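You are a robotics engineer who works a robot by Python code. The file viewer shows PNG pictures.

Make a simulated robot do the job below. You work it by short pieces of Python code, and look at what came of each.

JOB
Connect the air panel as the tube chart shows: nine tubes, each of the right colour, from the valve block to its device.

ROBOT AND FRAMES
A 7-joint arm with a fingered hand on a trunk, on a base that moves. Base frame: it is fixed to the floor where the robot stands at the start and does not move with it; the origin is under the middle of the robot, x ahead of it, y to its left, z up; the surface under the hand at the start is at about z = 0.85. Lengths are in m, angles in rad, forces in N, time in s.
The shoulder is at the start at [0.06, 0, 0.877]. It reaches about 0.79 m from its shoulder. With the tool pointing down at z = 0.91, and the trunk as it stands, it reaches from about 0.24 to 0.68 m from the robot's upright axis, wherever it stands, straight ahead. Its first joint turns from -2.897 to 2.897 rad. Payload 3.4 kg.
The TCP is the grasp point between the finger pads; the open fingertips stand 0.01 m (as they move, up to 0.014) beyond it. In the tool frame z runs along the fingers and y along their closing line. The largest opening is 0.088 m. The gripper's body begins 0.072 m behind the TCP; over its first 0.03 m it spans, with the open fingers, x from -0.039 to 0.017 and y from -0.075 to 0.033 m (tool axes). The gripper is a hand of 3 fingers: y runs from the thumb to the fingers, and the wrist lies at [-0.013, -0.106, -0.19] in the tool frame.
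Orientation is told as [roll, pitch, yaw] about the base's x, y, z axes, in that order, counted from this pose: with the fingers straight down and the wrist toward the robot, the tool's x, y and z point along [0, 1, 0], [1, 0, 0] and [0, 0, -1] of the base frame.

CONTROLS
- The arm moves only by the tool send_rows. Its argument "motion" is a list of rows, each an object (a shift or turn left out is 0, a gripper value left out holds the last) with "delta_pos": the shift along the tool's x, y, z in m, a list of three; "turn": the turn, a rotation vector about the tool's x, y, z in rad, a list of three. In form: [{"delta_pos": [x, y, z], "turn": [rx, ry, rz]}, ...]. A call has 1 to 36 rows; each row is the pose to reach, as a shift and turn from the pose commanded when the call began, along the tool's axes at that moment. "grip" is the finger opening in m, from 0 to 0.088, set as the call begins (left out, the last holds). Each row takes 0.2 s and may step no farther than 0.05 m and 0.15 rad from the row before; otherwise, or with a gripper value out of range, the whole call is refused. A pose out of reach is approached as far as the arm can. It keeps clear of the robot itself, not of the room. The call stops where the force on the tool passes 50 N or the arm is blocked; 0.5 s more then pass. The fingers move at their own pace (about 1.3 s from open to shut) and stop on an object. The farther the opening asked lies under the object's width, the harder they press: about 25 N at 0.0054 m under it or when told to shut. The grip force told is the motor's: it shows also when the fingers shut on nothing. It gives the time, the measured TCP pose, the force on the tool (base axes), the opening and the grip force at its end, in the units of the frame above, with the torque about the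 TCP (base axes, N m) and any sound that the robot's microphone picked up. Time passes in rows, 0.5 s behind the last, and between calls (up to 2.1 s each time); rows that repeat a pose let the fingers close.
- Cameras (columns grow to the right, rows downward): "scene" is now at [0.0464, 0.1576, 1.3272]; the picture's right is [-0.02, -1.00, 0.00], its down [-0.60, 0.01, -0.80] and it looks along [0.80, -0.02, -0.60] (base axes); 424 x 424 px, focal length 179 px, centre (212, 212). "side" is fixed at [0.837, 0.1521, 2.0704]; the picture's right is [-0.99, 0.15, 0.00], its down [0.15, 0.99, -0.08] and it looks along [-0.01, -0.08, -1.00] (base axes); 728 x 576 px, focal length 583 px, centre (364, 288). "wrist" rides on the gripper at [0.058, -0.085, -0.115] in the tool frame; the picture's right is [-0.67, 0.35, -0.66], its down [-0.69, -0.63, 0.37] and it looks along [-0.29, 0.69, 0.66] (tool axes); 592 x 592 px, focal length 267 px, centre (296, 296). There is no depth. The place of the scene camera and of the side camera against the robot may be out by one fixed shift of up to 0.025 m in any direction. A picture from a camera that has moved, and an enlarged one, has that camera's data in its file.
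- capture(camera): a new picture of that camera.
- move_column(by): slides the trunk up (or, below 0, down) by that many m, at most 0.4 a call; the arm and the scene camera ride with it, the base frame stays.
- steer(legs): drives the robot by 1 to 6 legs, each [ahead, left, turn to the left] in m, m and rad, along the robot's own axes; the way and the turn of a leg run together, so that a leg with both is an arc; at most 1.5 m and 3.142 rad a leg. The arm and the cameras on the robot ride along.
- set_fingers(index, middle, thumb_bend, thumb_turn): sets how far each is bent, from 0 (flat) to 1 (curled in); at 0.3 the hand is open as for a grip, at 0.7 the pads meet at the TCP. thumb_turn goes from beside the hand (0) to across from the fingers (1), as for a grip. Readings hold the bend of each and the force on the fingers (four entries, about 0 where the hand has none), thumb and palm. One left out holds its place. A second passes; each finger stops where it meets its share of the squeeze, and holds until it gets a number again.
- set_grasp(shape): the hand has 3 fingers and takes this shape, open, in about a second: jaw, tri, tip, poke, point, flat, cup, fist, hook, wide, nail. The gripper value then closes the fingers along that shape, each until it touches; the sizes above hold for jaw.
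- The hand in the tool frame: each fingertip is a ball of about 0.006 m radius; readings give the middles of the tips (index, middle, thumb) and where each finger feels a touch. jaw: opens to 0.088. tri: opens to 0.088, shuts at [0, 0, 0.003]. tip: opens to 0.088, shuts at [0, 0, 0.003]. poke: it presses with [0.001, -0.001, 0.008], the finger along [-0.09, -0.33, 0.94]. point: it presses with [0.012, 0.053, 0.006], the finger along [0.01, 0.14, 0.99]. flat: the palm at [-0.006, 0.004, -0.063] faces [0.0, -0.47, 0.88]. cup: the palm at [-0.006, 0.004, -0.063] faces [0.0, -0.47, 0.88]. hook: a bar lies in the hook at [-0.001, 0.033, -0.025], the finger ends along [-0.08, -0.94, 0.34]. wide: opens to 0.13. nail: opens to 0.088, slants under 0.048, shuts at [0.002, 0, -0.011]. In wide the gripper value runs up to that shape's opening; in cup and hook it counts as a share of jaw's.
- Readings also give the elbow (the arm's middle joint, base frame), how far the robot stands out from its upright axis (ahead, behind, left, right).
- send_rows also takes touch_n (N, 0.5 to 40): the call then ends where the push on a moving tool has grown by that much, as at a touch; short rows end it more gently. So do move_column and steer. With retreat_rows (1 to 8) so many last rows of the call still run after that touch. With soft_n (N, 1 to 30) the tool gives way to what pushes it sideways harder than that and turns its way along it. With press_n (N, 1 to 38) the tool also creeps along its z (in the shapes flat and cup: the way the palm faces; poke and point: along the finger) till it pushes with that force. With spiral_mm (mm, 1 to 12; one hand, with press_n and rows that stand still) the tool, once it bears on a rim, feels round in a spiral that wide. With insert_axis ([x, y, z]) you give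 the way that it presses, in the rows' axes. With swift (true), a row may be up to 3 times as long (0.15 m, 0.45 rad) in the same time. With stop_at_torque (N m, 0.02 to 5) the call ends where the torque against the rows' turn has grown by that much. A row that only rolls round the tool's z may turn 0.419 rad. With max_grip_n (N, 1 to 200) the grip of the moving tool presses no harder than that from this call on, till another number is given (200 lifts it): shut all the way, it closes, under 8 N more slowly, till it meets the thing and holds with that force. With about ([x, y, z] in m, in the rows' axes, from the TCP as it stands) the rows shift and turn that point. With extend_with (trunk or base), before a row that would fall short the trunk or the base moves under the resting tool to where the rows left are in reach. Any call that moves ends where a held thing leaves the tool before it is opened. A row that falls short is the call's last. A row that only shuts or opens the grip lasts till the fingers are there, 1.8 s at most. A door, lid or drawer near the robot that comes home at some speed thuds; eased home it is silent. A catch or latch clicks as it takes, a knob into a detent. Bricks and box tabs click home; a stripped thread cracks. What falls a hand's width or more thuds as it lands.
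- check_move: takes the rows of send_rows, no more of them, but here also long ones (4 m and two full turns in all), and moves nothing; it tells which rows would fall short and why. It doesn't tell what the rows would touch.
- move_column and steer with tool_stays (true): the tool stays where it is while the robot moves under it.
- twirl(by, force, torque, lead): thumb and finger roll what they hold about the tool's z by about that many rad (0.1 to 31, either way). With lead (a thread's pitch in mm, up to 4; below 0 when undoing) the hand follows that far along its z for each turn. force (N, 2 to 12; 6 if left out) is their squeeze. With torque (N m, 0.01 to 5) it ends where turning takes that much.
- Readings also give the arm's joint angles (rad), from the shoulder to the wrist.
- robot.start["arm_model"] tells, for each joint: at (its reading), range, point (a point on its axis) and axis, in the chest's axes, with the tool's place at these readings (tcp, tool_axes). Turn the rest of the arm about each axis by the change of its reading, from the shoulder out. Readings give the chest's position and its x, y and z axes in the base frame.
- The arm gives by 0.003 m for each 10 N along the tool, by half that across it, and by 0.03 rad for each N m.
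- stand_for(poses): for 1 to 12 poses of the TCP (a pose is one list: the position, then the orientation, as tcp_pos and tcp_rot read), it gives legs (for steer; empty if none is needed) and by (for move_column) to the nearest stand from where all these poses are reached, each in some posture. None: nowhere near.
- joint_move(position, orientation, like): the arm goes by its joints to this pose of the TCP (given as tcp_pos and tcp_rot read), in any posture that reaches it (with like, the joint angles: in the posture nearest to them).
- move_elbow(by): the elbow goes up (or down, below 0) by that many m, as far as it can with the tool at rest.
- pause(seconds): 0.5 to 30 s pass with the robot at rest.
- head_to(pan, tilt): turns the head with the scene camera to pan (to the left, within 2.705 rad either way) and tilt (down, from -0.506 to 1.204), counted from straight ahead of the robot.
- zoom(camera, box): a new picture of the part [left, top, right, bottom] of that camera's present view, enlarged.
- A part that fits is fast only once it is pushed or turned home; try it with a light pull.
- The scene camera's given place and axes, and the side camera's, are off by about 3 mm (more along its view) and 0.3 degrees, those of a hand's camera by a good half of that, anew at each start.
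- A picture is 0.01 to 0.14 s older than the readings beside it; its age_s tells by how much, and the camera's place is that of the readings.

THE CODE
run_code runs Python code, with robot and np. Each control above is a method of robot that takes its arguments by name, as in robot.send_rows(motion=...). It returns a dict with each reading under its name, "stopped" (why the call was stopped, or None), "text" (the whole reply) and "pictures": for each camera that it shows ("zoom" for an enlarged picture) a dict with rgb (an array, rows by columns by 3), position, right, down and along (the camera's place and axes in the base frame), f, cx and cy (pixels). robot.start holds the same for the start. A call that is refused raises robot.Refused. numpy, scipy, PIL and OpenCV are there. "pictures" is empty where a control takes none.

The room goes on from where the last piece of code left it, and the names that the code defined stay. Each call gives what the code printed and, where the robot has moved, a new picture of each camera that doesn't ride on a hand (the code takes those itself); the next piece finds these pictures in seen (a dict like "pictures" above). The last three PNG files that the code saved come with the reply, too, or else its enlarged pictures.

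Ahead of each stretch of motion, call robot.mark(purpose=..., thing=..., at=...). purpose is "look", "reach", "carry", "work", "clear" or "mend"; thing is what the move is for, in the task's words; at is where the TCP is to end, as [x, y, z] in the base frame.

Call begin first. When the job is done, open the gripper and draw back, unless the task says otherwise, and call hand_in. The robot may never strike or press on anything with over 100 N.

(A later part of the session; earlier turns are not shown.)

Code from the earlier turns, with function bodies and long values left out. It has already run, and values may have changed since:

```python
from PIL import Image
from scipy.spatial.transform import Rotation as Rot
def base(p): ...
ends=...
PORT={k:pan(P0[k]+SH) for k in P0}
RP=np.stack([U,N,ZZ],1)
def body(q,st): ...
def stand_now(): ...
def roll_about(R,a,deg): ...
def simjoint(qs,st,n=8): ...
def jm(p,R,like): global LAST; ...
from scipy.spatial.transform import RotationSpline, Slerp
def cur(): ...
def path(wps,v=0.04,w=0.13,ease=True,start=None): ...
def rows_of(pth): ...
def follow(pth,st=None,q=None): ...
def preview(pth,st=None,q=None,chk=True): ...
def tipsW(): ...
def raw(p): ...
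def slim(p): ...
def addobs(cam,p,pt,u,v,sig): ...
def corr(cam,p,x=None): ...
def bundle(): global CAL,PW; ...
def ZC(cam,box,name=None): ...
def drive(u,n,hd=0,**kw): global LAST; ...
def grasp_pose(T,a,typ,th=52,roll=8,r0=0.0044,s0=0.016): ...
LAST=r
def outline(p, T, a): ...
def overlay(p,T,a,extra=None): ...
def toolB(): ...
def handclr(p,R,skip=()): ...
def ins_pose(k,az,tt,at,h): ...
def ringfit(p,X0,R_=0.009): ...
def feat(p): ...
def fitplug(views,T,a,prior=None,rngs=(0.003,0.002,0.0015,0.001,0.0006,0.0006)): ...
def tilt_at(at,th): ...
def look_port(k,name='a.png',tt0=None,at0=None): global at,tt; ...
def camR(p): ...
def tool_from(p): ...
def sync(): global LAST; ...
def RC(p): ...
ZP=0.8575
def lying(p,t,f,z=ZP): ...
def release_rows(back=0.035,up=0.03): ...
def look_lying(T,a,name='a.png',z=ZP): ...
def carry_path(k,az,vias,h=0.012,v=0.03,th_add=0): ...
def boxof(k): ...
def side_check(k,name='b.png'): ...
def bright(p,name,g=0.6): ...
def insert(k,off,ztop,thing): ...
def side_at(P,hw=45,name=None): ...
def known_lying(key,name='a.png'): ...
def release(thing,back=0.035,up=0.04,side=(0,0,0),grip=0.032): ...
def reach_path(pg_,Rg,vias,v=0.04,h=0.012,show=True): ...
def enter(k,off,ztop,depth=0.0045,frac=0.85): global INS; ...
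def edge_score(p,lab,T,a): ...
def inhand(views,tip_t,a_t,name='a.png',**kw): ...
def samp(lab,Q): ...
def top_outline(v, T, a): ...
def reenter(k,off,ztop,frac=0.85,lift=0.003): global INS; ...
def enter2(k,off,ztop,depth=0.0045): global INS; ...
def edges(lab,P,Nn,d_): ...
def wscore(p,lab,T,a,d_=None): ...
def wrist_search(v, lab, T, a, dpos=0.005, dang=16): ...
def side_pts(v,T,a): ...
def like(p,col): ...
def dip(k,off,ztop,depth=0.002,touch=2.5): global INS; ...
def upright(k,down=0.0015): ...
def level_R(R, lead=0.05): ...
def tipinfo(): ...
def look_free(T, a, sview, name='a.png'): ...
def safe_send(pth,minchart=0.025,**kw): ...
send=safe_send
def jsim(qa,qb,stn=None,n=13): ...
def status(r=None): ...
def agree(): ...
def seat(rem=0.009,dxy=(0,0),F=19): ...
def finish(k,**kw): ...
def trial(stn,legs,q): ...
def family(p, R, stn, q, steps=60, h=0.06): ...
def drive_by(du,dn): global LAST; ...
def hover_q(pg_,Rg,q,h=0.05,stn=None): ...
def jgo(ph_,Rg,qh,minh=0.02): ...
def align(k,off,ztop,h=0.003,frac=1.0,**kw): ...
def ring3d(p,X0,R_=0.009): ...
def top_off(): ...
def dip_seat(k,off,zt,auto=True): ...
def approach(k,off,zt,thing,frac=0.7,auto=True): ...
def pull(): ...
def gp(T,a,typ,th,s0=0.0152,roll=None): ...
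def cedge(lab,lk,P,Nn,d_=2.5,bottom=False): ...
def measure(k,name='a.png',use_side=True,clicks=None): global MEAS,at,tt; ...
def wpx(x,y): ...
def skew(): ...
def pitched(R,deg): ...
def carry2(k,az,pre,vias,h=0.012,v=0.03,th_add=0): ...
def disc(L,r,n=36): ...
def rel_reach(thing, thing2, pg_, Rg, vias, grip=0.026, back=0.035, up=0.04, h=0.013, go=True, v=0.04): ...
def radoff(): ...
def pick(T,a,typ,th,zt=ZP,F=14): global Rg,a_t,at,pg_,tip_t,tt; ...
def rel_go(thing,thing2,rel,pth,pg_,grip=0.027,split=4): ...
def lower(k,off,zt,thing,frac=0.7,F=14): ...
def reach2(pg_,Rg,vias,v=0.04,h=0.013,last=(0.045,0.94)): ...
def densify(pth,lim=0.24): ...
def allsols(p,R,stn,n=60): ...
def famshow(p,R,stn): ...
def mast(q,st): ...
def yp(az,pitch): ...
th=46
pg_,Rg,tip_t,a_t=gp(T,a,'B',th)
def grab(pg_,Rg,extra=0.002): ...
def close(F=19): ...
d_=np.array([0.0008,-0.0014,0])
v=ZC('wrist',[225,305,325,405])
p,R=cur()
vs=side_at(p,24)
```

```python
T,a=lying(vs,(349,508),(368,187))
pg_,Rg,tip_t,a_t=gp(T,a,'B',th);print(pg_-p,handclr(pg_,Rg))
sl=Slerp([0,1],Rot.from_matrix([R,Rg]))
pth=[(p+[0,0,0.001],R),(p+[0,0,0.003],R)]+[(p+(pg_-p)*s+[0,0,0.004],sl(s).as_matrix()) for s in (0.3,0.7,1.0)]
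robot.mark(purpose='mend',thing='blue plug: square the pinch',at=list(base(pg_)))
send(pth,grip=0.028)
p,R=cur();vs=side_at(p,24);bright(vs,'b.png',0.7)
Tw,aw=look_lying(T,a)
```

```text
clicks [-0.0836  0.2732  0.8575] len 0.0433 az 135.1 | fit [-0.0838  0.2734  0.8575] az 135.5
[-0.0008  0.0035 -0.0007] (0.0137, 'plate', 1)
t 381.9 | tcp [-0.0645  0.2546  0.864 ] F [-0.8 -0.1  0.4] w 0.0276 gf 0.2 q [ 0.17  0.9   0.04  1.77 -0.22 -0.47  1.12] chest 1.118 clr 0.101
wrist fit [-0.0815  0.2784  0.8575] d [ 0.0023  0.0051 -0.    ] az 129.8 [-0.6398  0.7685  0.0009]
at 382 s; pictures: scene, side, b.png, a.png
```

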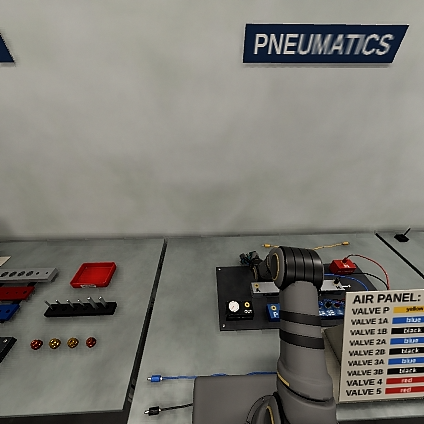

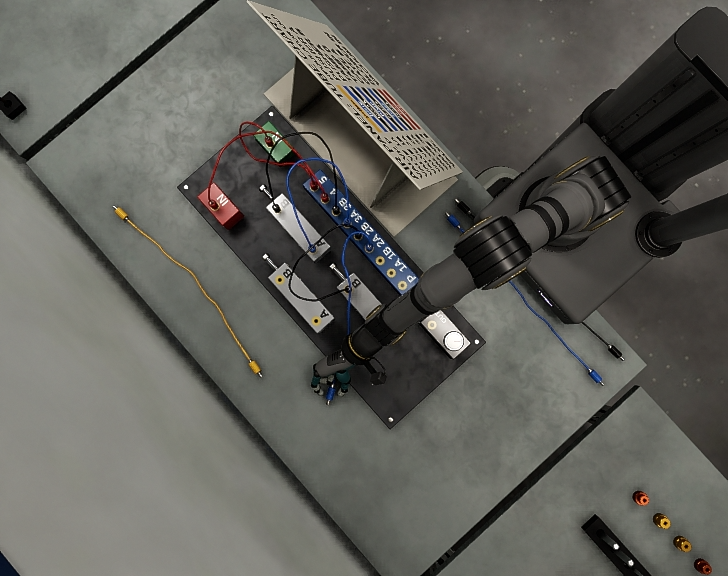

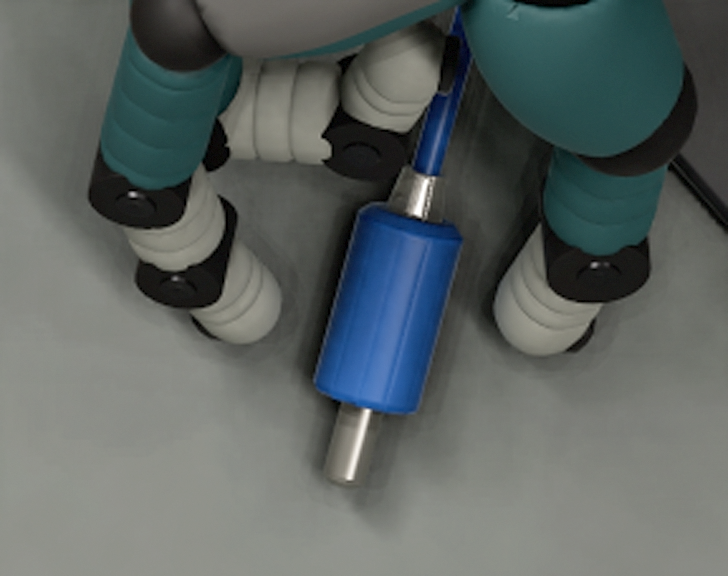

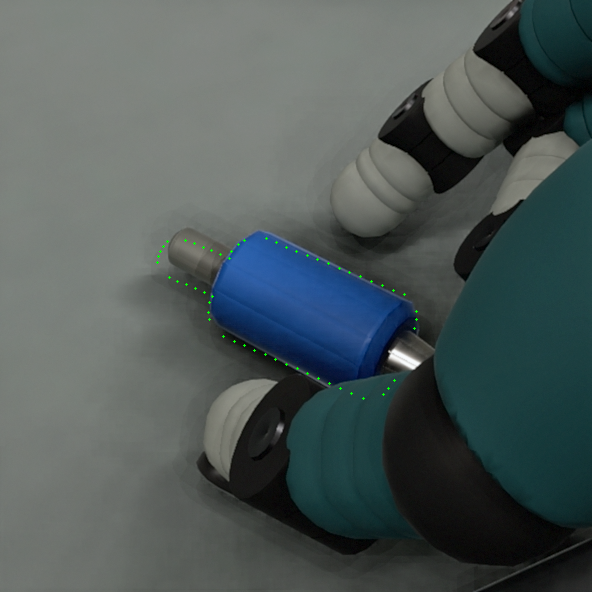

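```python
T,a=lying(vs,(343,482),(428,175));Tw,aw=look_lying(T,a,'b.png')
T=(T+Tw)/2;pg_,Rg,tip_t,a_t=gp(T,a,'B',th);p,R=cur();print(pg_-p)
sl=Slerp([0,1],Rot.from_matrix([R,Rg]))
pth=[(p*0.5+pg_*0.5+[0,0,0.0015],sl(0.5).as_matrix()),(pg_+[0,0,0.002],Rg),(pg_+[0,0,0.0],Rg),(pg_+[0,0,-0.0015],Rg)]
send(pth);print(tipsW()[[0,2]][:,2],LAST['fingertips'])
if np.mean(tipsW()[[0,2]][:,2])<ZP+0.0012:
    r=close(15);v=ZC('wrist',[225,305,325,405]);tt,at=inhand([v],tip_t,a_t);skew();radoff()
    p,R=cur();vs=side_at(p,24);bright(vs,'c.png',0.7)
```

```text
clicks [-0.0808  0.2773  0.8575] len 0.0429 az 122.8 | fit [-0.0808  0.2775  0.8575] az 123.6
wrist fit [-0.0797  0.2797  0.8575] d [ 0.001   0.0022 -0.    ] az 124.6 [-0.5679  0.8231 -0.0008]
[-0.0014  0.0002 -0.0028]
t 383.2 | tcp [-0.066   0.2571  0.8602] F [0.6 0.9 3. ] w 0.0279 gf 0.1 q [-0.06  0.91 -0.11  1.79  0.24 -0.5   1.02] chest 1.118 clr 0.143
[0.8566 0.8579] [[0.0006, 0.0202, 0.0046], [-0.0082, -0.003, -0.0403], [0.0002, -0.0211, 0.0032]]
t 385.0 | tcp [-0.066   0.2569  0.86  ] F [ 0.9 -0.6  2.5] w 0.0067 gf 15.3 q [-0.06  0.91 -0.12  1.79  0.24 -0.5   1.02] chest 1.118 clr 0.143
   > mean force: [0.52, -0.38, 2.8]
[[0.0017, 0.0094, 0.0038], [-0.0078, -0.0026, -0.0451], [-0.0002, -0.0124, 0.0024]]
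score 10.5 tip_t [ 0.0185 -0.0017  0.0181] a_t [ 0.7187 -0.0381  0.6943] theta 46.0 tip(panel) [-0.0826  0.2756  0.8597] axis [-0.5821  0.813   0.0074]
tip distance 0.0219 radial skew -0.0003 axial -0.0023 gf 15.3 touch [[-0.0002, 0.0071, 0.0048], None, [-0.0008, -0.0091, 0.0031]]
radial offset -0.0015 tips z [0.858 0.858]
at 385 s; pictures: scene, side, b.png, a.png, c.png
```

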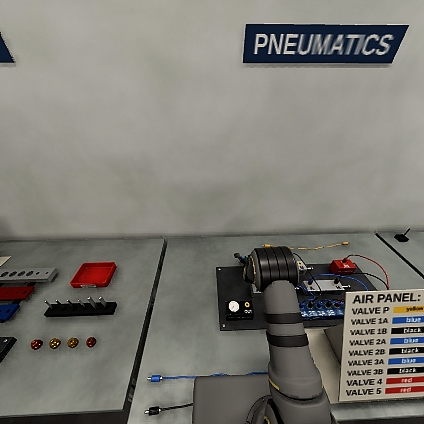

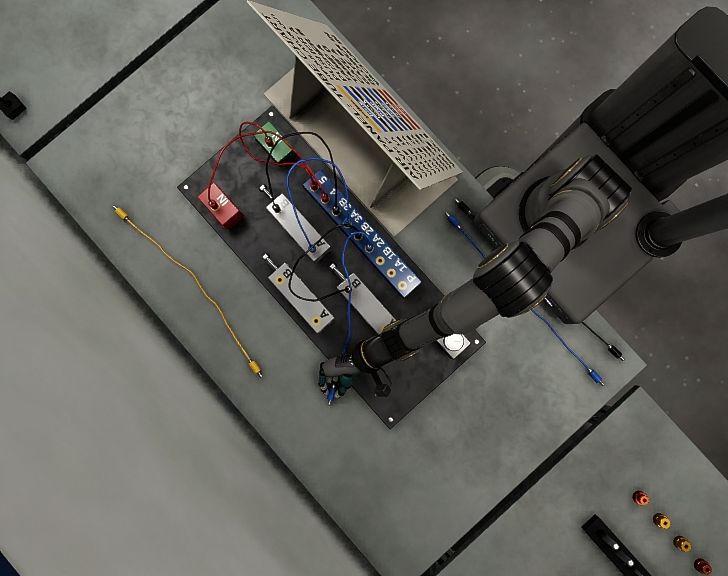

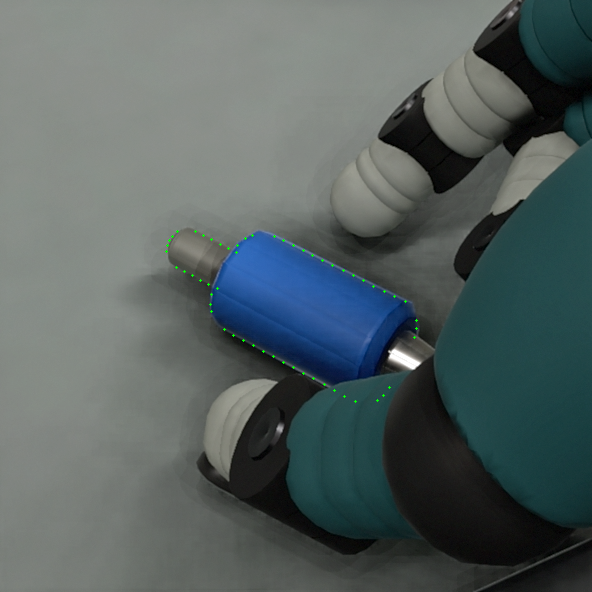

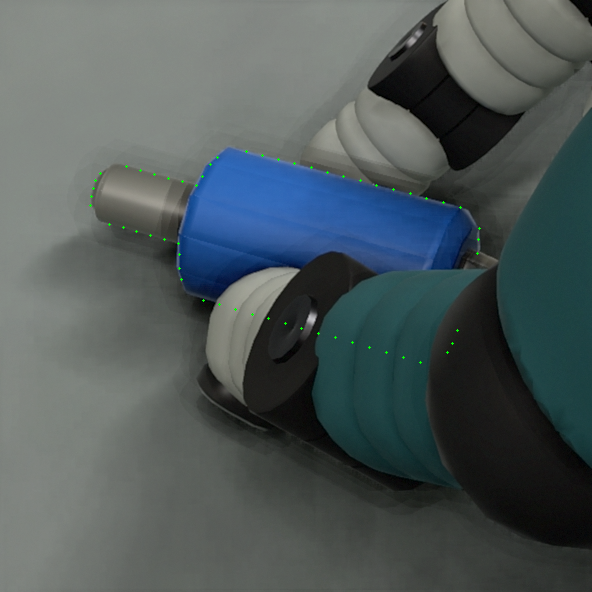

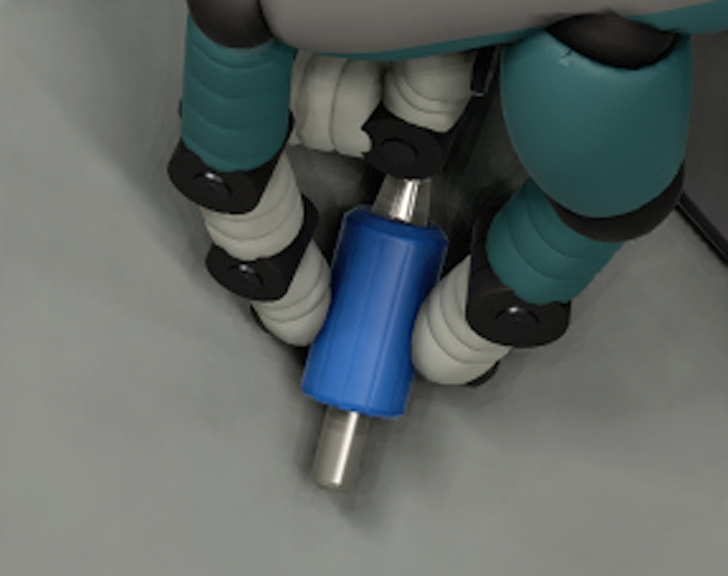

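```python
pth=densify(carry_path('TA',-42,[(-0.065,0.252,0.895,0.06),(-0.06,0.205,0.965,0.36),(-0.052,0.135,0.99,0.76)],th_add=2,v=0.028),0.26)
f=follow(pth);print(body(f[-1][0],stand_now())[2][3].round(2))
if f[-1][0][5]>0.3:
    robot.mark(purpose='carry',thing='blue tube to TAMP A',at=list(base(pth[-1][0])))
    r=send(pth,grip=0.0,max_grip_n=14);skew()
    if not r['stopped']: off,zt=measure('TA')
```

```text
TA -42 16 rows ok True chart 0.147 hand (0.0374, 'tamp', 0) seat (0.0497, 'reg', 0) q [-1.14  1.31 -1.13  1.7   0.11  0.9   0.71] maxdq 0.28
[-0.31 -0.18  1.19]
t 389.3 | tcp [-0.0461  0.0902  0.9362] F [-0.2  0.   0. ] w 0.0077 gf 6.1 q [-1.13  1.22 -1.14  1.7   0.03  0.93  0.71] chest 1.118 clr 0.188
tip distance 0.0217 radial skew 0.0007 axial -0.0001 gf 6.1 touch [[-0.0006, 0.007, 0.0039], None, [-0.0008, -0.008, 0.0024]]
wrist only: score 12.5 ring-tip [-0.0003  0.0003 -0.0121] axis [ 0.0738 -0.0265 -0.9969]
side: top score 1.30 depth 0.0013 lateral 0.0001; bottom score 0.55 dd -0.0026
joint: ring-tip [ 0.0021 -0.0001 -0.0122] axis [-0.0234 -0.0129 -0.9996] theta 48.9 ring [-0.0439  0.089   0.8987] ft [[0.0, 0.0094, 0.0034], [0.0004, -0.0123, 0.0028]]
at 389 s; pictures: scene, side, a.png
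```

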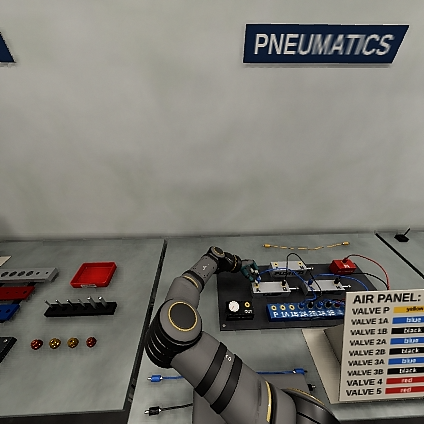

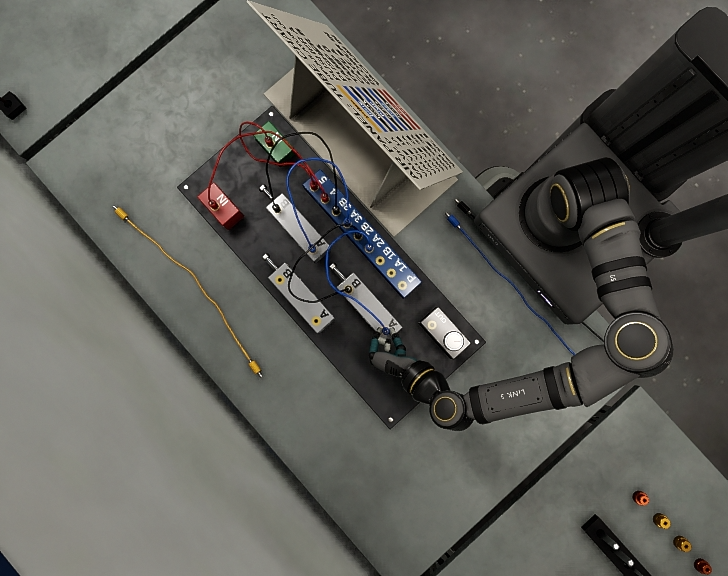

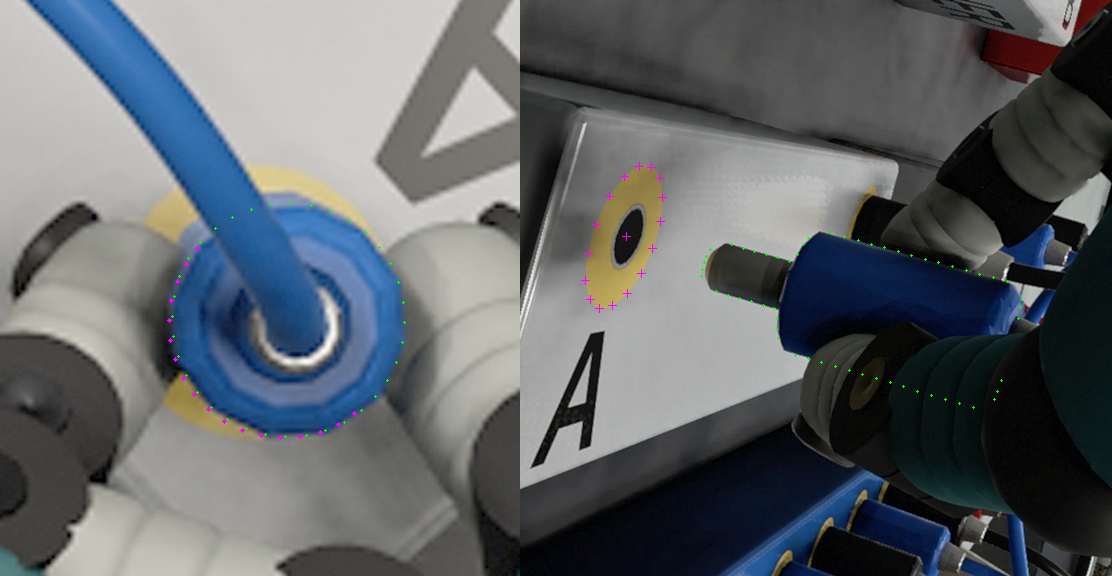

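```python
tt,at=MEAS['tt0'],MEAS['at0']
off,zt=measure('TA',clicks=((288,320),'pinch'))
robot.mark(purpose='work',thing='blue tube into TAMP A',at=list(base(PORT['TA']+[0,0,0.0135])))
align('TA',off,zt,0.004,0.8,grip=0.0,max_grip_n=14);off,zt=measure('TA','b.png',clicks=(None,'pinch'));skew()
```

```text
wrist only: score 12.5 ring-tip [-0.0001  0.0001 -0.0122] axis [ 0.0637 -0.0166 -0.9978]
side: top score 1.30 depth 0.0009 lateral 0.0002; bottom score -0.00 dd -0.0000
joint: ring-tip [-0.001   0.0002 -0.012 ] axis [ 0.0622 -0.0164 -0.9979] theta 45.1 ring [-0.044   0.089   0.8987] ft [[0.0, 0.0094, 0.0034], [0.0004, -0.0123, 0.0028]]
seat clearance (0.0505, 'reg', 0)
t 390.3 | tcp [-0.0462  0.0916  0.9289] F [-0.1 -1.  -0.3] w 0.0077 gf 6.6 q [-1.12  1.2  -1.13  1.73  0.05  0.89  0.71] chest 1.118 clr 0.188
wrist only: score 12.5 ring-tip [ 0.0003 -0.001  -0.0052] axis [ 0.0198 -0.0114 -0.9997]
side: top score 1.30 depth 0.0010 lateral 0.0001; bottom score -0.00 dd -0.0000
joint: ring-tip [-0.0006 -0.0008 -0.0049] axis [ 0.0181 -0.0111 -0.9998] theta 44.3 ring [-0.0446  0.0888  0.8993] ft [[0.0, 0.0094, 0.0034], [0.0004, -0.0123, 0.0028]]
tip distance 0.0217 radial skew 0.0007 axial -0.0001 gf 6.6 touch [[0.0003, 0.0063, 0.0039], None, [0.0, -0.0077, 0.0033]]
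at 390 s; pictures: scene, side, a.png, b.png
```

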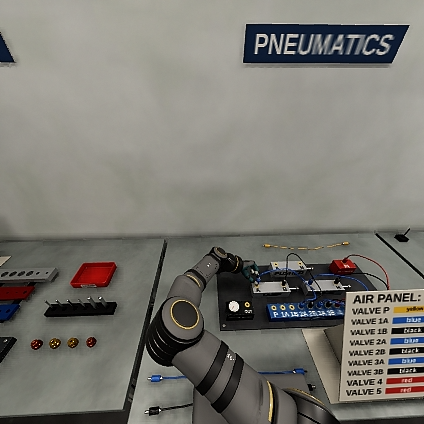

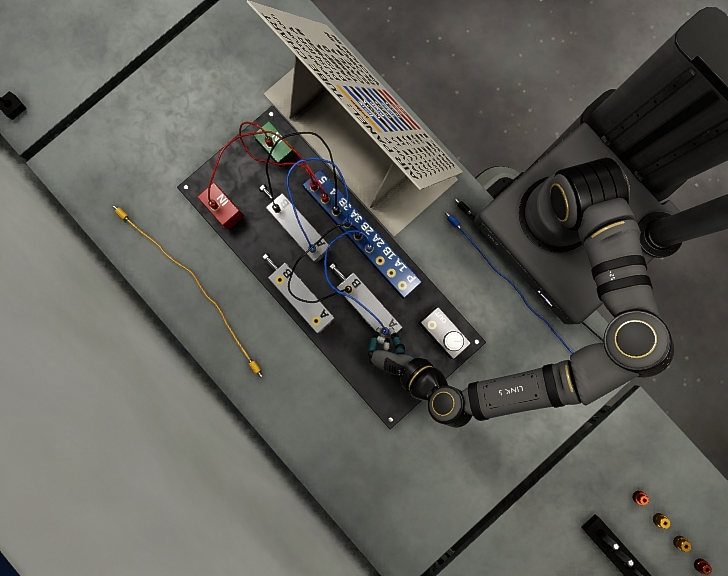

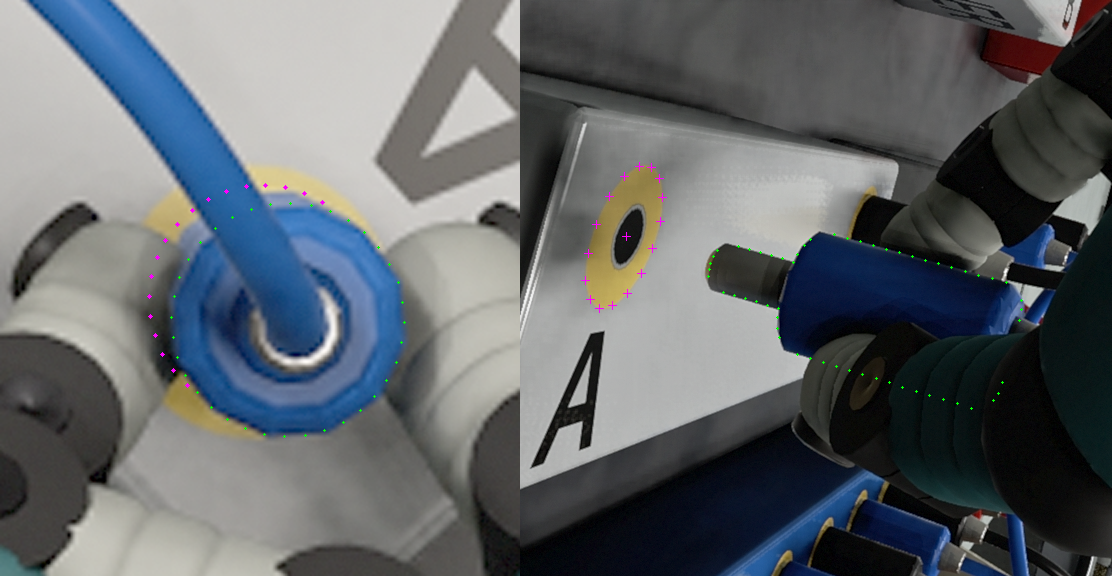

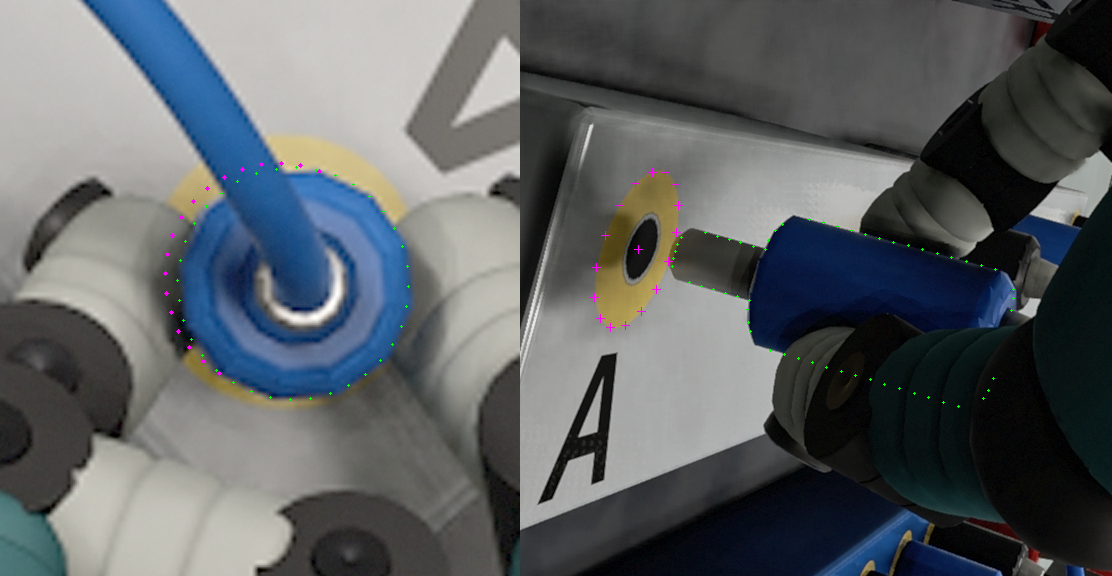

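```python
dip_seat('TA',np.array([-0.0002,-0.0009,0]),zt);skew()
```

```text
t 392.8 | tcp [-0.0466  0.0917  0.9217] F [1.1 1.3 3.6] w 0.0066 gf 13.3 q [-1.12  1.21 -1.11  1.73  0.06  0.88  0.72] chest 1.118 clr 0.188
depth 0.0033 [[0.0, 0.0094, 0.0034], [-0.0068, -0.0014, -0.0494], [-0.0007, -0.0107, 0.0024]]
   thumb-index dz 0.0009 mid y -0.0006 mid [-0.0449  0.0885  0.9208]
wrist only: score 12.1 ring-tip [ 0.0013 -0.0003  0.0024] axis [-0.0562 -0.012  -0.9983]
side: top score 1.12 depth -0.0004 lateral 0.0001; bottom score 0.54 dd 0.0008
joint: ring-tip [ 0.0006 -0.0002  0.0025] axis [-0.0266 -0.0159 -0.9995] theta 45.9 ring [-0.0451  0.0896  0.8989] ft [[0.0, 0.0094, 0.0034], [-0.0007, -0.0107, 0.0024]]
lateral 0.0001 depth 0.0024 top [-0.0004 -0.0008]
t 395.2 | tcp [-0.0463  0.0903  0.9101] F [ 0.1  3.4 17.8] w 0.0067 gf 19.2 q [-1.11  1.24 -1.09  1.72  0.07  0.87  0.74] chest 1.119 clr 0.188
   > heard: snap
   thumb-index dz 0.0030 mid y -0.0000 mid [-0.0436  0.0894  0.9088]
sank 0.0125
t 396.3 | tcp [-0.046   0.0889  0.9142] F [ 0.7 -0.2 -5.8] w 0.0067 gf 18.7 q [-1.12  1.22 -1.1   1.74  0.06  0.86  0.73] chest 1.118 clr 0.187
   > mean force: [0.35, 0.02, -4.85]
SEATED TA pull -5.8
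tip distance 0.0212 radial skew 0.0033 axial -0.0004 gf 18.7 touch [[0.0015, 0.0065, 0.0034], None, [0.0017, -0.0068, 0.0021]]
at 396 s; pictures: scene, side, c.png, a.png
```

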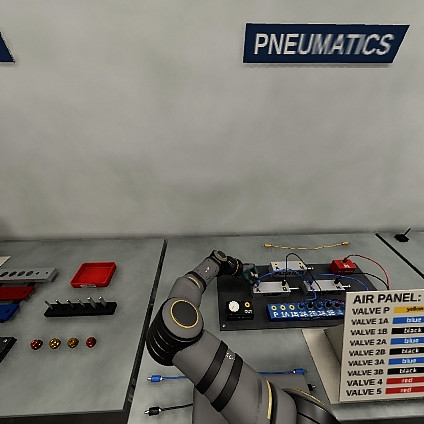

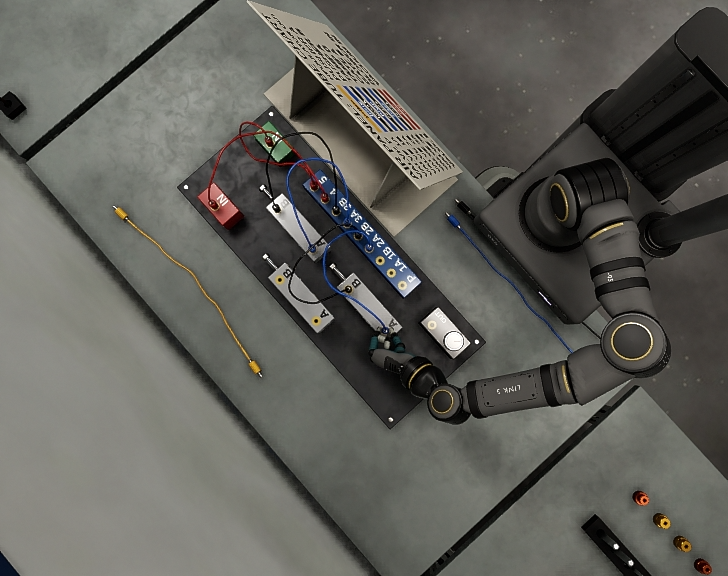

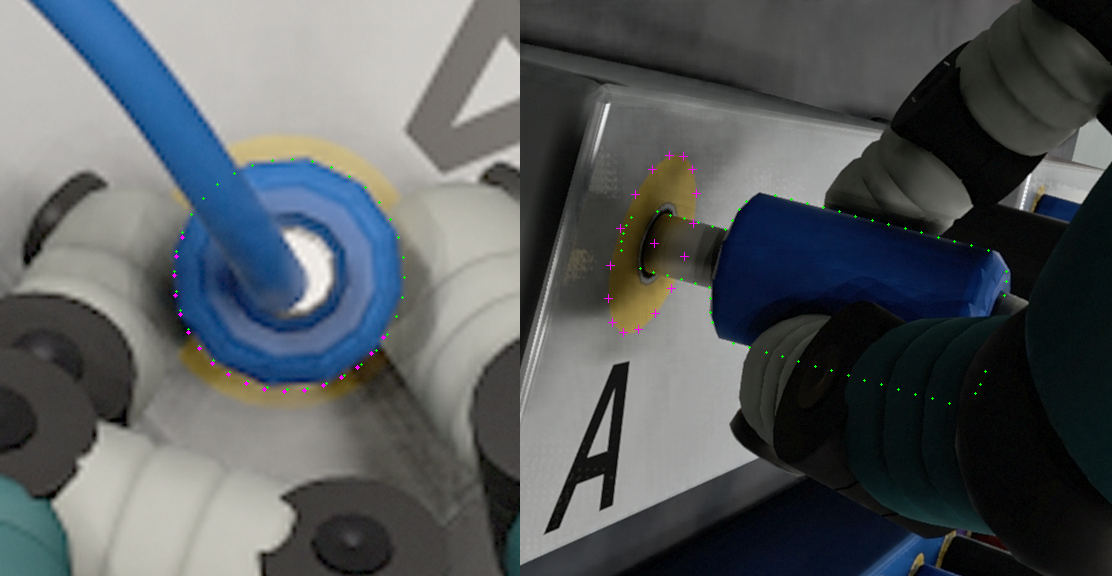

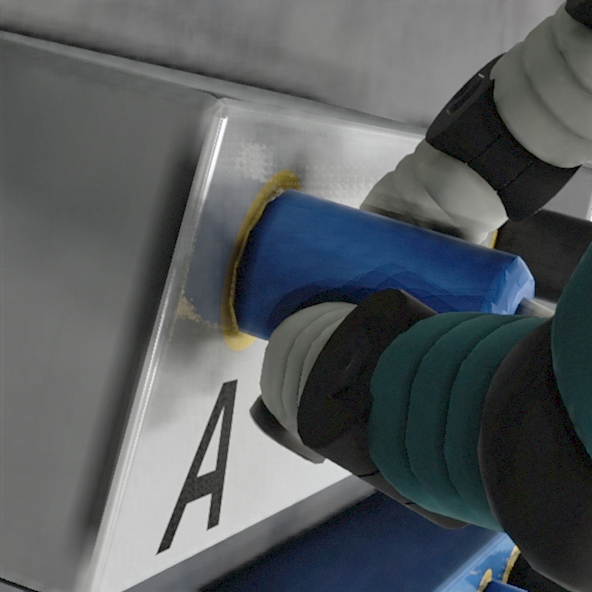

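```python
COL='black';th=43;ROLL=-1.0
st=stand_now()
T,a=known_lying('kA_L','a.png')
pg_,Rg,tip_t,a_t=gp(T,a,'B',th);print(pg_,handclr(pg_,Rg))
rel,st0,pb_=release_rows(0.035,0.04);R=st0[1];sl=Slerp([0,1],Rot.from_matrix([R,Rg]))
pth=rel+path([(pb_,R),(np.array([-0.11,0.125,1.01]),sl(0.15).as_matrix()),(np.array([-0.16,0.14,1.02]),sl(0.33).as_matrix())],v=0.035,start=st0)
f=preview(pth);print(min(handclr(*x) for x in pth[5:]))
for stB in ((-0.18,-0.62),(-0.18,-0.66),(-0.24,-0.64)):
    stB=(*stB,st[2],st[3])
    P1,R1=pth[-1];P1=P1+[stB[0]-st[0],stB[1]-st[1],0];sl2=Slerp([0,1],Rot.from_matrix([R1,Rg]))
    p2_=path([((P1+pg_)/2+[0,0,0.04],sl2(0.6).as_matrix()),(pg_+[0,0,0.045]-0.015*Rg[:,2],Rg),(pg_+[0,0,0.013],Rg),(pg_,Rg)],start=(P1,R1))
    f2=follow(p2_,stB,f[-1][0]);qs=np.array([x[0] for x in f2])
    print(stB[:2],all(x[1] for x in f2),qs[-1].round(2),'max q4 %.2f'%qs[:,3].max(),'min J6 %.2f'%qs[:,5].min(),'mast %.3f'%min(mast(q,stB) for q in qs))
```

```text
clicks [-0.4219 -0.2414  0.8575] len 0.0432 az -177.5 | fit [-0.422  -0.2414  0.8575] az -176.3
[-0.3953 -0.2396  0.8602] (0.0272, 'table', 3)
11 rows; ok True min clr 0.187 end q [-1.19  0.71 -1.14  1.68  0.18  0.85  0.51] max dq 0.10
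every row is in reach
fingertips at the last pose, as now bent (base frame): [[0.794, 0.272, 1.016], [0.789, 0.278, 1.07], [0.773, 0.272, 1.021]]
(0.0634, 'plugTA', 3)
(-0.18, -0.62) True [-0.61  0.74 -0.27  2.41  2.58  1.07 -1.88] max q4 2.53 min J6 0.22 mast 0.115
(-0.18, -0.66) True [-0.45  0.76 -0.18  2.28  2.49  0.95 -1.86] max q4 2.38 min J6 0.25 mast 0.116
(-0.24, -0.64) True [-0.37  0.76 -0.3   2.37  2.33  1.1  -1.87] max q4 2.48 min J6 0.28 mast 0.116
at 396 s; pictures: scene, side, a.png
```

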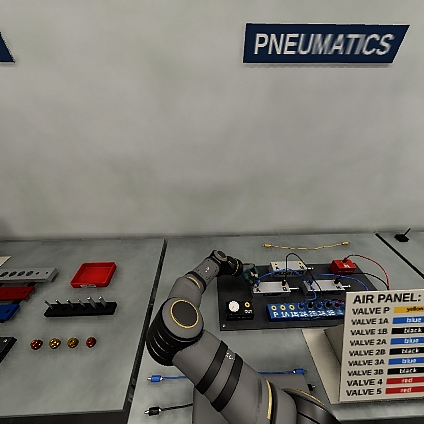

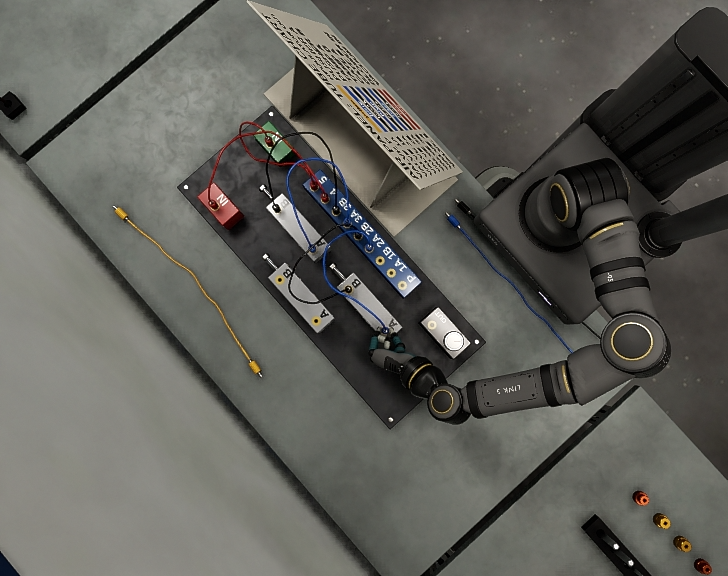

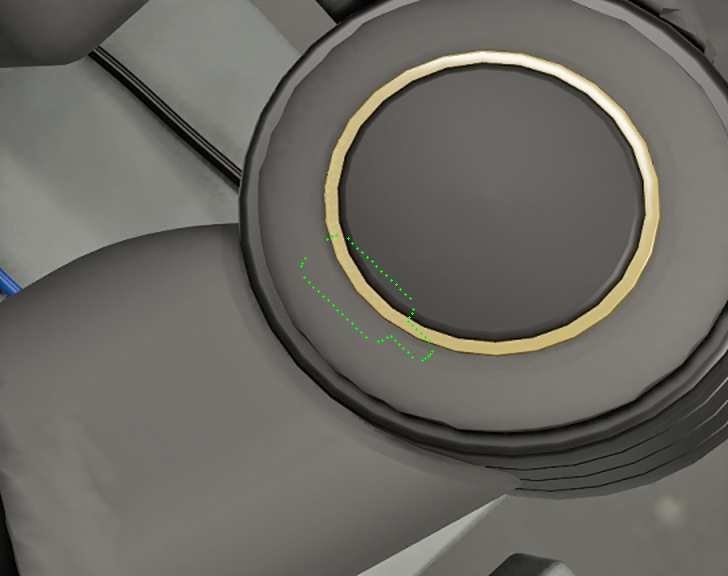

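```python
def stored_lying(key,name='a.png'):
    q,t,f=ends[key];q=corr('side',q);T,a=lying(q,t,f);Image.fromarray(overlay(q,base(T),RP@a)).save(name);return T,a
T,a=stored_lying('kA_L');pg_,Rg,tip_t,a_t=gp(T,a,'B',th)
robot.mark(purpose='clear',thing='blue tube at TAMP A',at=list(base(pth[-1][0])))
send(pth,grip=0.028)
robot.mark(purpose='reach',thing='black tube for VALVE 1B',at=list(base(pg_)))
st=stand_now();drive_by(-0.18-st[0],-0.66-st[1])
p,R=cur()
pth=densify(reach2(pg_,Rg,[(*((p+pg_)/2+[0,0,0.04]),0.55)],last=(0.045,0.95)),0.28)
f=follow(pth);print(len(pth),[round(x[0][5],2) for x in f]);print(robot.check_move(motion=rows_of(pth+[(pg_-[0,0,0.003],Rg)]))['text'])
```

```text
clicks [-0.4219 -0.2414  0.8575] len 0.0432 az -177.5 | fit [-0.4218 -0.2417  0.8575] az -176.3
t 399.0 | tcp [-0.1607  0.1413  1.0235] F [-0.5  0.6 -0.4] w 0.0312 gf 0.0 q [-1.19  0.72 -1.15  1.68  0.19  0.86  0.5 ] chest 1.118 clr 0.187
t 401.3 | tcp [-0.2372 -0.1488  1.0238] F [ 0.3  0.1 -0.1] w 0.0312 gf 0.1 q [-1.19  0.72 -1.15  1.68  0.19  0.86  0.5 ] chest 1.119 clr 0.310
stand [-0.176 -0.659 -0.011  0.243]
12 rows ok True chart 0.300 hand (0.0402, 'table', 3) at grasp (0.0272, 'table', 3) q [-0.46  0.76 -0.19  2.27  2.5   0.96 -1.86] maxdq 0.67 min|J6| 0.20 elbow [-0.26 -0.41  1.28]
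17 [np.float64(0.82), np.float64(0.72), np.float64(0.61), np.float64(0.49), np.float64(0.37), np.float64(0.31), np.float64(0.26), np.float64(0.22), np.float64(0.2), np.float64(0.2), np.float64(0.22), np.float64(0.25), np.float64(0.33), np.float64(0.54), np.float64(0.78), np.float64(0.91), np.float64(0.96)]
every row is in reach
fingertips at the last pose, as now bent (base frame): [[0.353, 0.274, 0.856], [0.356, 0.231, 0.881], [0.32, 0.248, 0.858]]
at 401 s; pictures: scene, side, a.png
```

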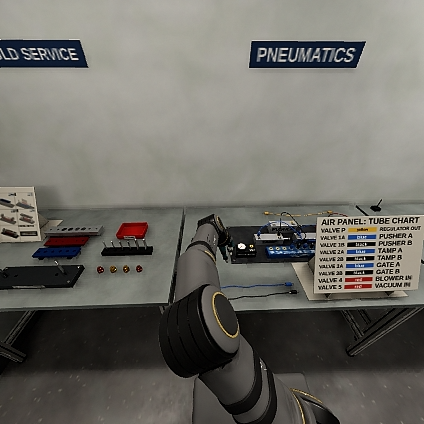

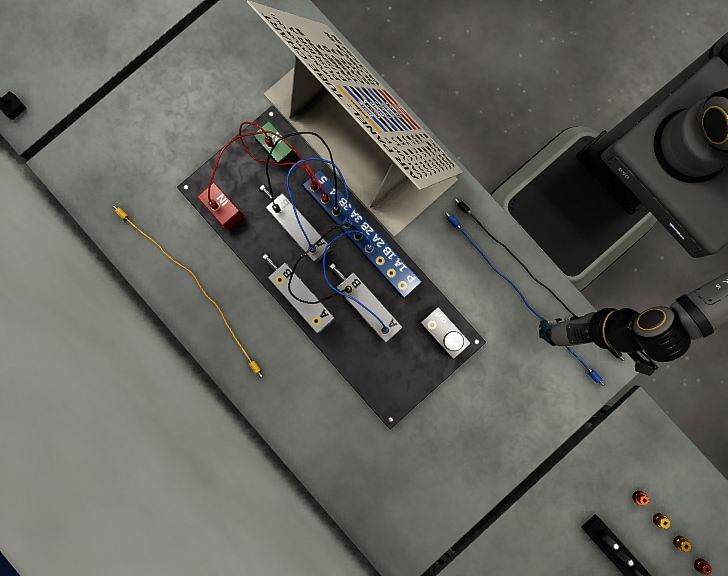

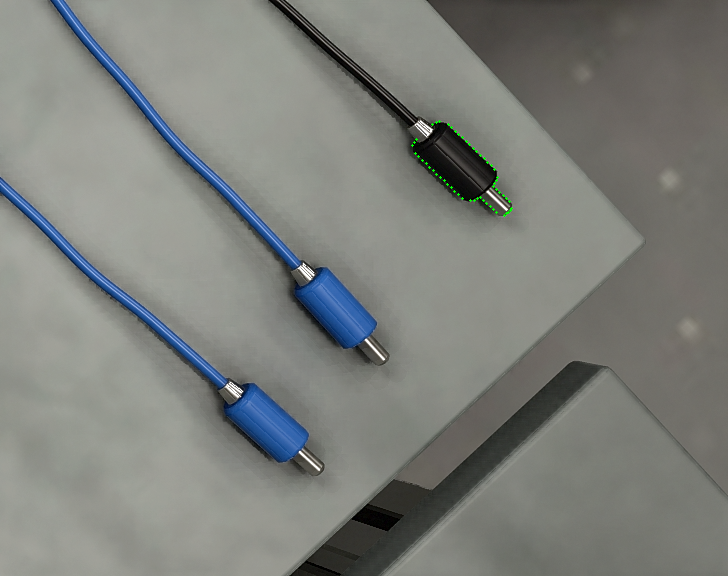

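```python
ch=ZC('scene',[305,200,424,319],'b.png')
send(pth,grip=0.028)
Tw,aw=look_lying(T,a)
```

```text
t 405.2 | tcp [-0.3983 -0.2384  0.8758] F [-0.7 -0.5  1. ] w 0.0312 gf 0.0 q [-0.53  0.7  -0.25  2.3   2.49  0.95 -1.81] chest 1.119 clr 0.304
wrist fit [-0.4203 -0.2409  0.8575] d [0.0014 0.0007 0.    ] az -176.6 [-0.9982 -0.0593  0.0009]
at 405 s; pictures: scene, side, b.png, a.png
```

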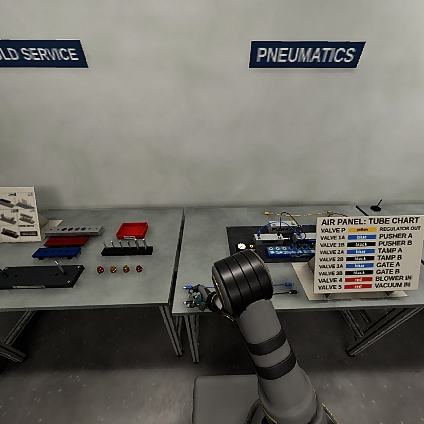

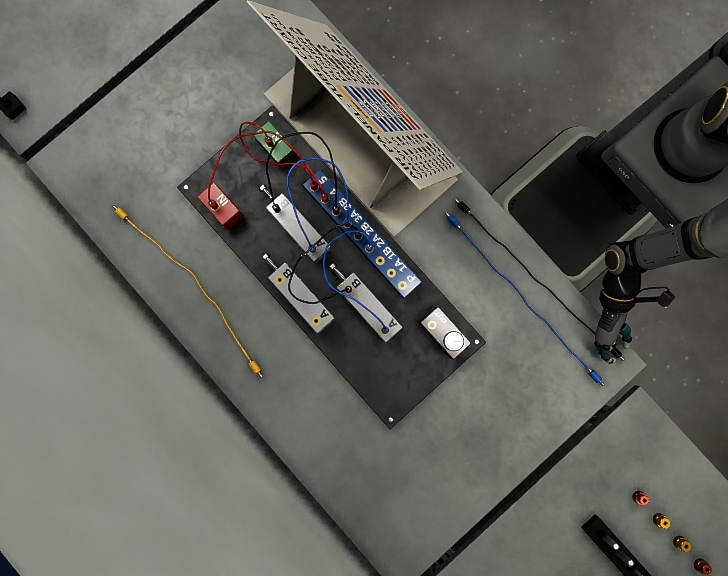

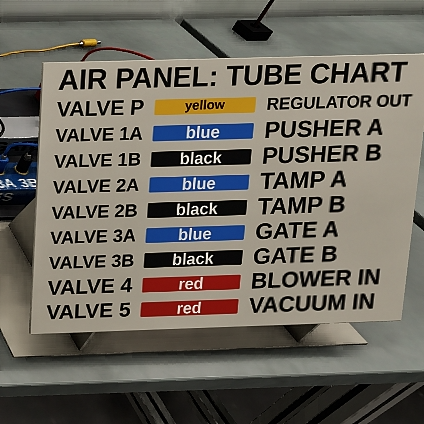

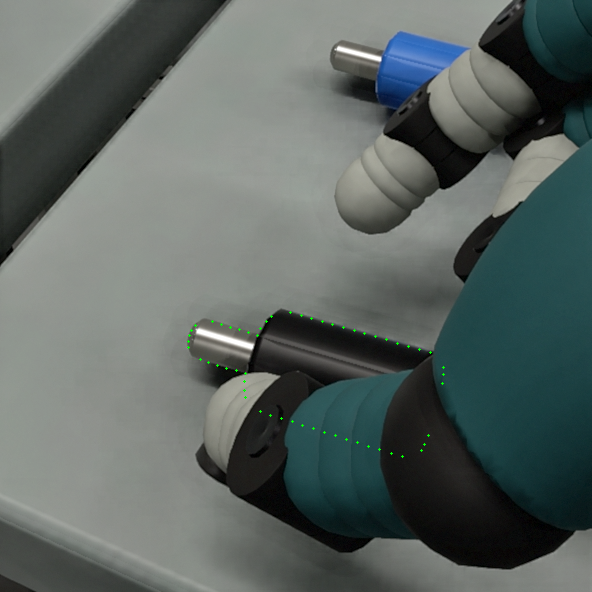

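```python
grab.__defaults__=(0.0018,)
ok=pick(0.25*T+0.75*Tw+[0.0008,0,0],a,'B',th,F=16);print(ok)
p,R=cur()
pth=path([(p+[0.003,0.001,0.04],R),(np.array([-0.365,-0.232,1.12]),yp(180,29)),(np.array([-0.32,-0.205,1.31]),yp(168,16)),(np.array([-0.26,-0.12,1.38]),yp(152,12)),(np.array([-0.235,-0.06,1.38]),yp(145,12))],v=0.03)
f=preview(pth)
for (P,Q),x in list(zip(pth,f))[::3]: print(P.round(3),x[0].round(2),'%.3f %.3f'%(x[2],mast(x[0],stand_now())))
```

```text
t 406.6 | tcp [-0.3934 -0.2391  0.8596] F [0.  0.6 2.3] w 0.0309 gf 0.0 q [-0.51  0.78 -0.24  2.27  2.48  0.98 -1.82] chest 1.119 clr 0.296
tips z [np.float64(0.8545), np.float64(0.8575)]
t 408.3 | tcp [-0.3936 -0.2397  0.8583] F [ 0.  -1.1  1.2] w 0.0101 gf 11.6 q [-0.51  0.77 -0.25  2.27  2.48  0.98 -1.82] chest 1.119 clr 0.296
   > mean force: [0.27, 0.37, 2.35]
[[0.0028, 0.0103, 0.0033], [-0.0067, -0.0034, -0.0435], [0.0003, -0.0119, 0.0019]]
score 11.0 tip_t [ 0.0193 -0.0022  0.0212] a_t [ 0.6569 -0.083   0.7494] theta 41.2 tip(panel) [-0.4211 -0.2446  0.8575] axis [-0.9872 -0.1569 -0.028 ]
tip distance 0.0224 radial skew -0.0010 axial -0.0027 gf 11.6 touch [[0.0025, 0.0069, 0.003], None, [-0.0003, -0.0083, 0.0032]]
radial offset -0.0011 tips z [0.8573 0.8569]
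True
24 rows; ok True min clr 0.297 end q [-0.22 -0.   -0.3   1.6   1.21  0.42  0.2 ] max dq 0.13
every row is in reach
fingertips at the last pose, as now bent (base frame): [[0.586, 0.227, 1.383], [0.571, 0.178, 1.383], [0.565, 0.224, 1.38]]
[-0.392 -0.24   0.872] [-0.51  0.72 -0.25  2.29  2.46  0.96 -1.8 ] 0.297 0.127
[-0.384 -0.238  0.959] [-0.49  0.39 -0.29  2.4   2.26  0.85 -1.61] 0.301 0.127
[-0.375 -0.235  1.046] [-0.45  0.09 -0.32  2.44  2.02  0.75 -1.32] 0.306 0.127
[-0.363 -0.231  1.132] [-0.43 -0.15 -0.34  2.4   1.75  0.69 -0.94] 0.315 0.127
[-0.348 -0.224  1.218] [-0.4  -0.32 -0.32  2.31  1.52  0.62 -0.56] 0.334 0.126
[-0.324 -0.208  1.3  ] [-0.35 -0.39 -0.3   2.15  1.34  0.61 -0.21] 0.349 0.123
[-0.286 -0.163  1.362] [-0.26 -0.31 -0.27  1.92  1.22  0.55  0.06] 0.347 0.121
[-0.246 -0.09   1.38 ] [-0.23 -0.1  -0.29  1.7   1.22  0.45  0.15] 0.320 0.127
at 408 s; pictures: scene, side, a.png
```

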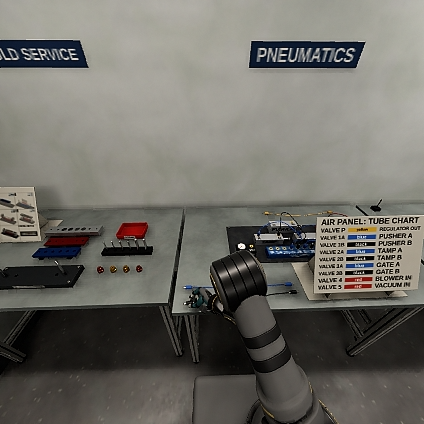

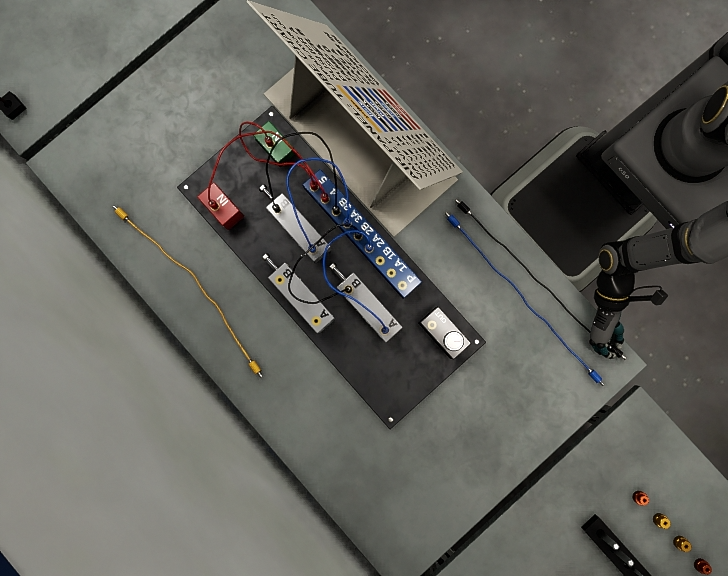

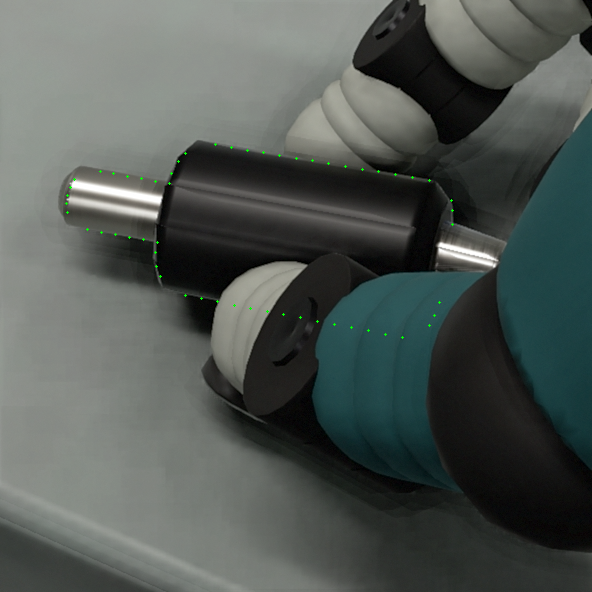

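```python
robot.mark(purpose='carry',thing='black tube to VALVE 1B',at=list(base(PORT['1B']+[0,0,0.04])))
r=send(pth,grip=0.0,max_grip_n=17);d,s=skew()
if not r['stopped']:
    s0_=stand_now();drive_by(-0.095-s0_[0],-0.322-s0_[1]);skew()
    v=ZC('wrist',[225,305,325,405]);tt,at=inhand([v],tt,at,'c.png')
    vz=ZC('side',[265,205,445,435],'a.png');s_=ZC('scene',[190,200,340,350],'b.png')
```

```text
t 413.8 | tcp [-0.2332 -0.0622  1.382 ] F [-0.2 -0.6  0.1] w 0.0101 gf 6.9 q [-0.18 -0.01 -0.26  1.6   1.22  0.42  0.18] chest 1.119 clr 0.309
tip distance 0.0219 radial skew 0.0012 axial -0.0016 gf 6.9 touch [[0.0012, 0.0069, 0.0026], None, [0.0008, -0.0087, 0.0016]]
t 416.7 | tcp [-0.1551  0.2757  1.3801] F [ 0.2 -0.2 -1.2] w 0.0106 gf 7.6 q [-0.18 -0.01 -0.26  1.6   1.2   0.42  0.2 ] chest 1.119 clr 0.159
stand [-0.094 -0.324 -0.009  0.243]
tip distance 0.0235 radial skew 0.0002 axial -0.0026 gf 7.6 touch [[0.0006, 0.0069, 0.0028], None, [-0.0005, -0.0062, 0.0021]]
score 13.0 tip_t [ 0.0219 -0.0015  0.0174] a_t [ 0.8065 -0.0777  0.5862] theta 54.0 tip(panel) [-0.1736  0.2869  1.398 ] axis [-0.6511  0.36    0.6682]
at 420 s; pictures: scene, side, c.png, a.png, b.png
```

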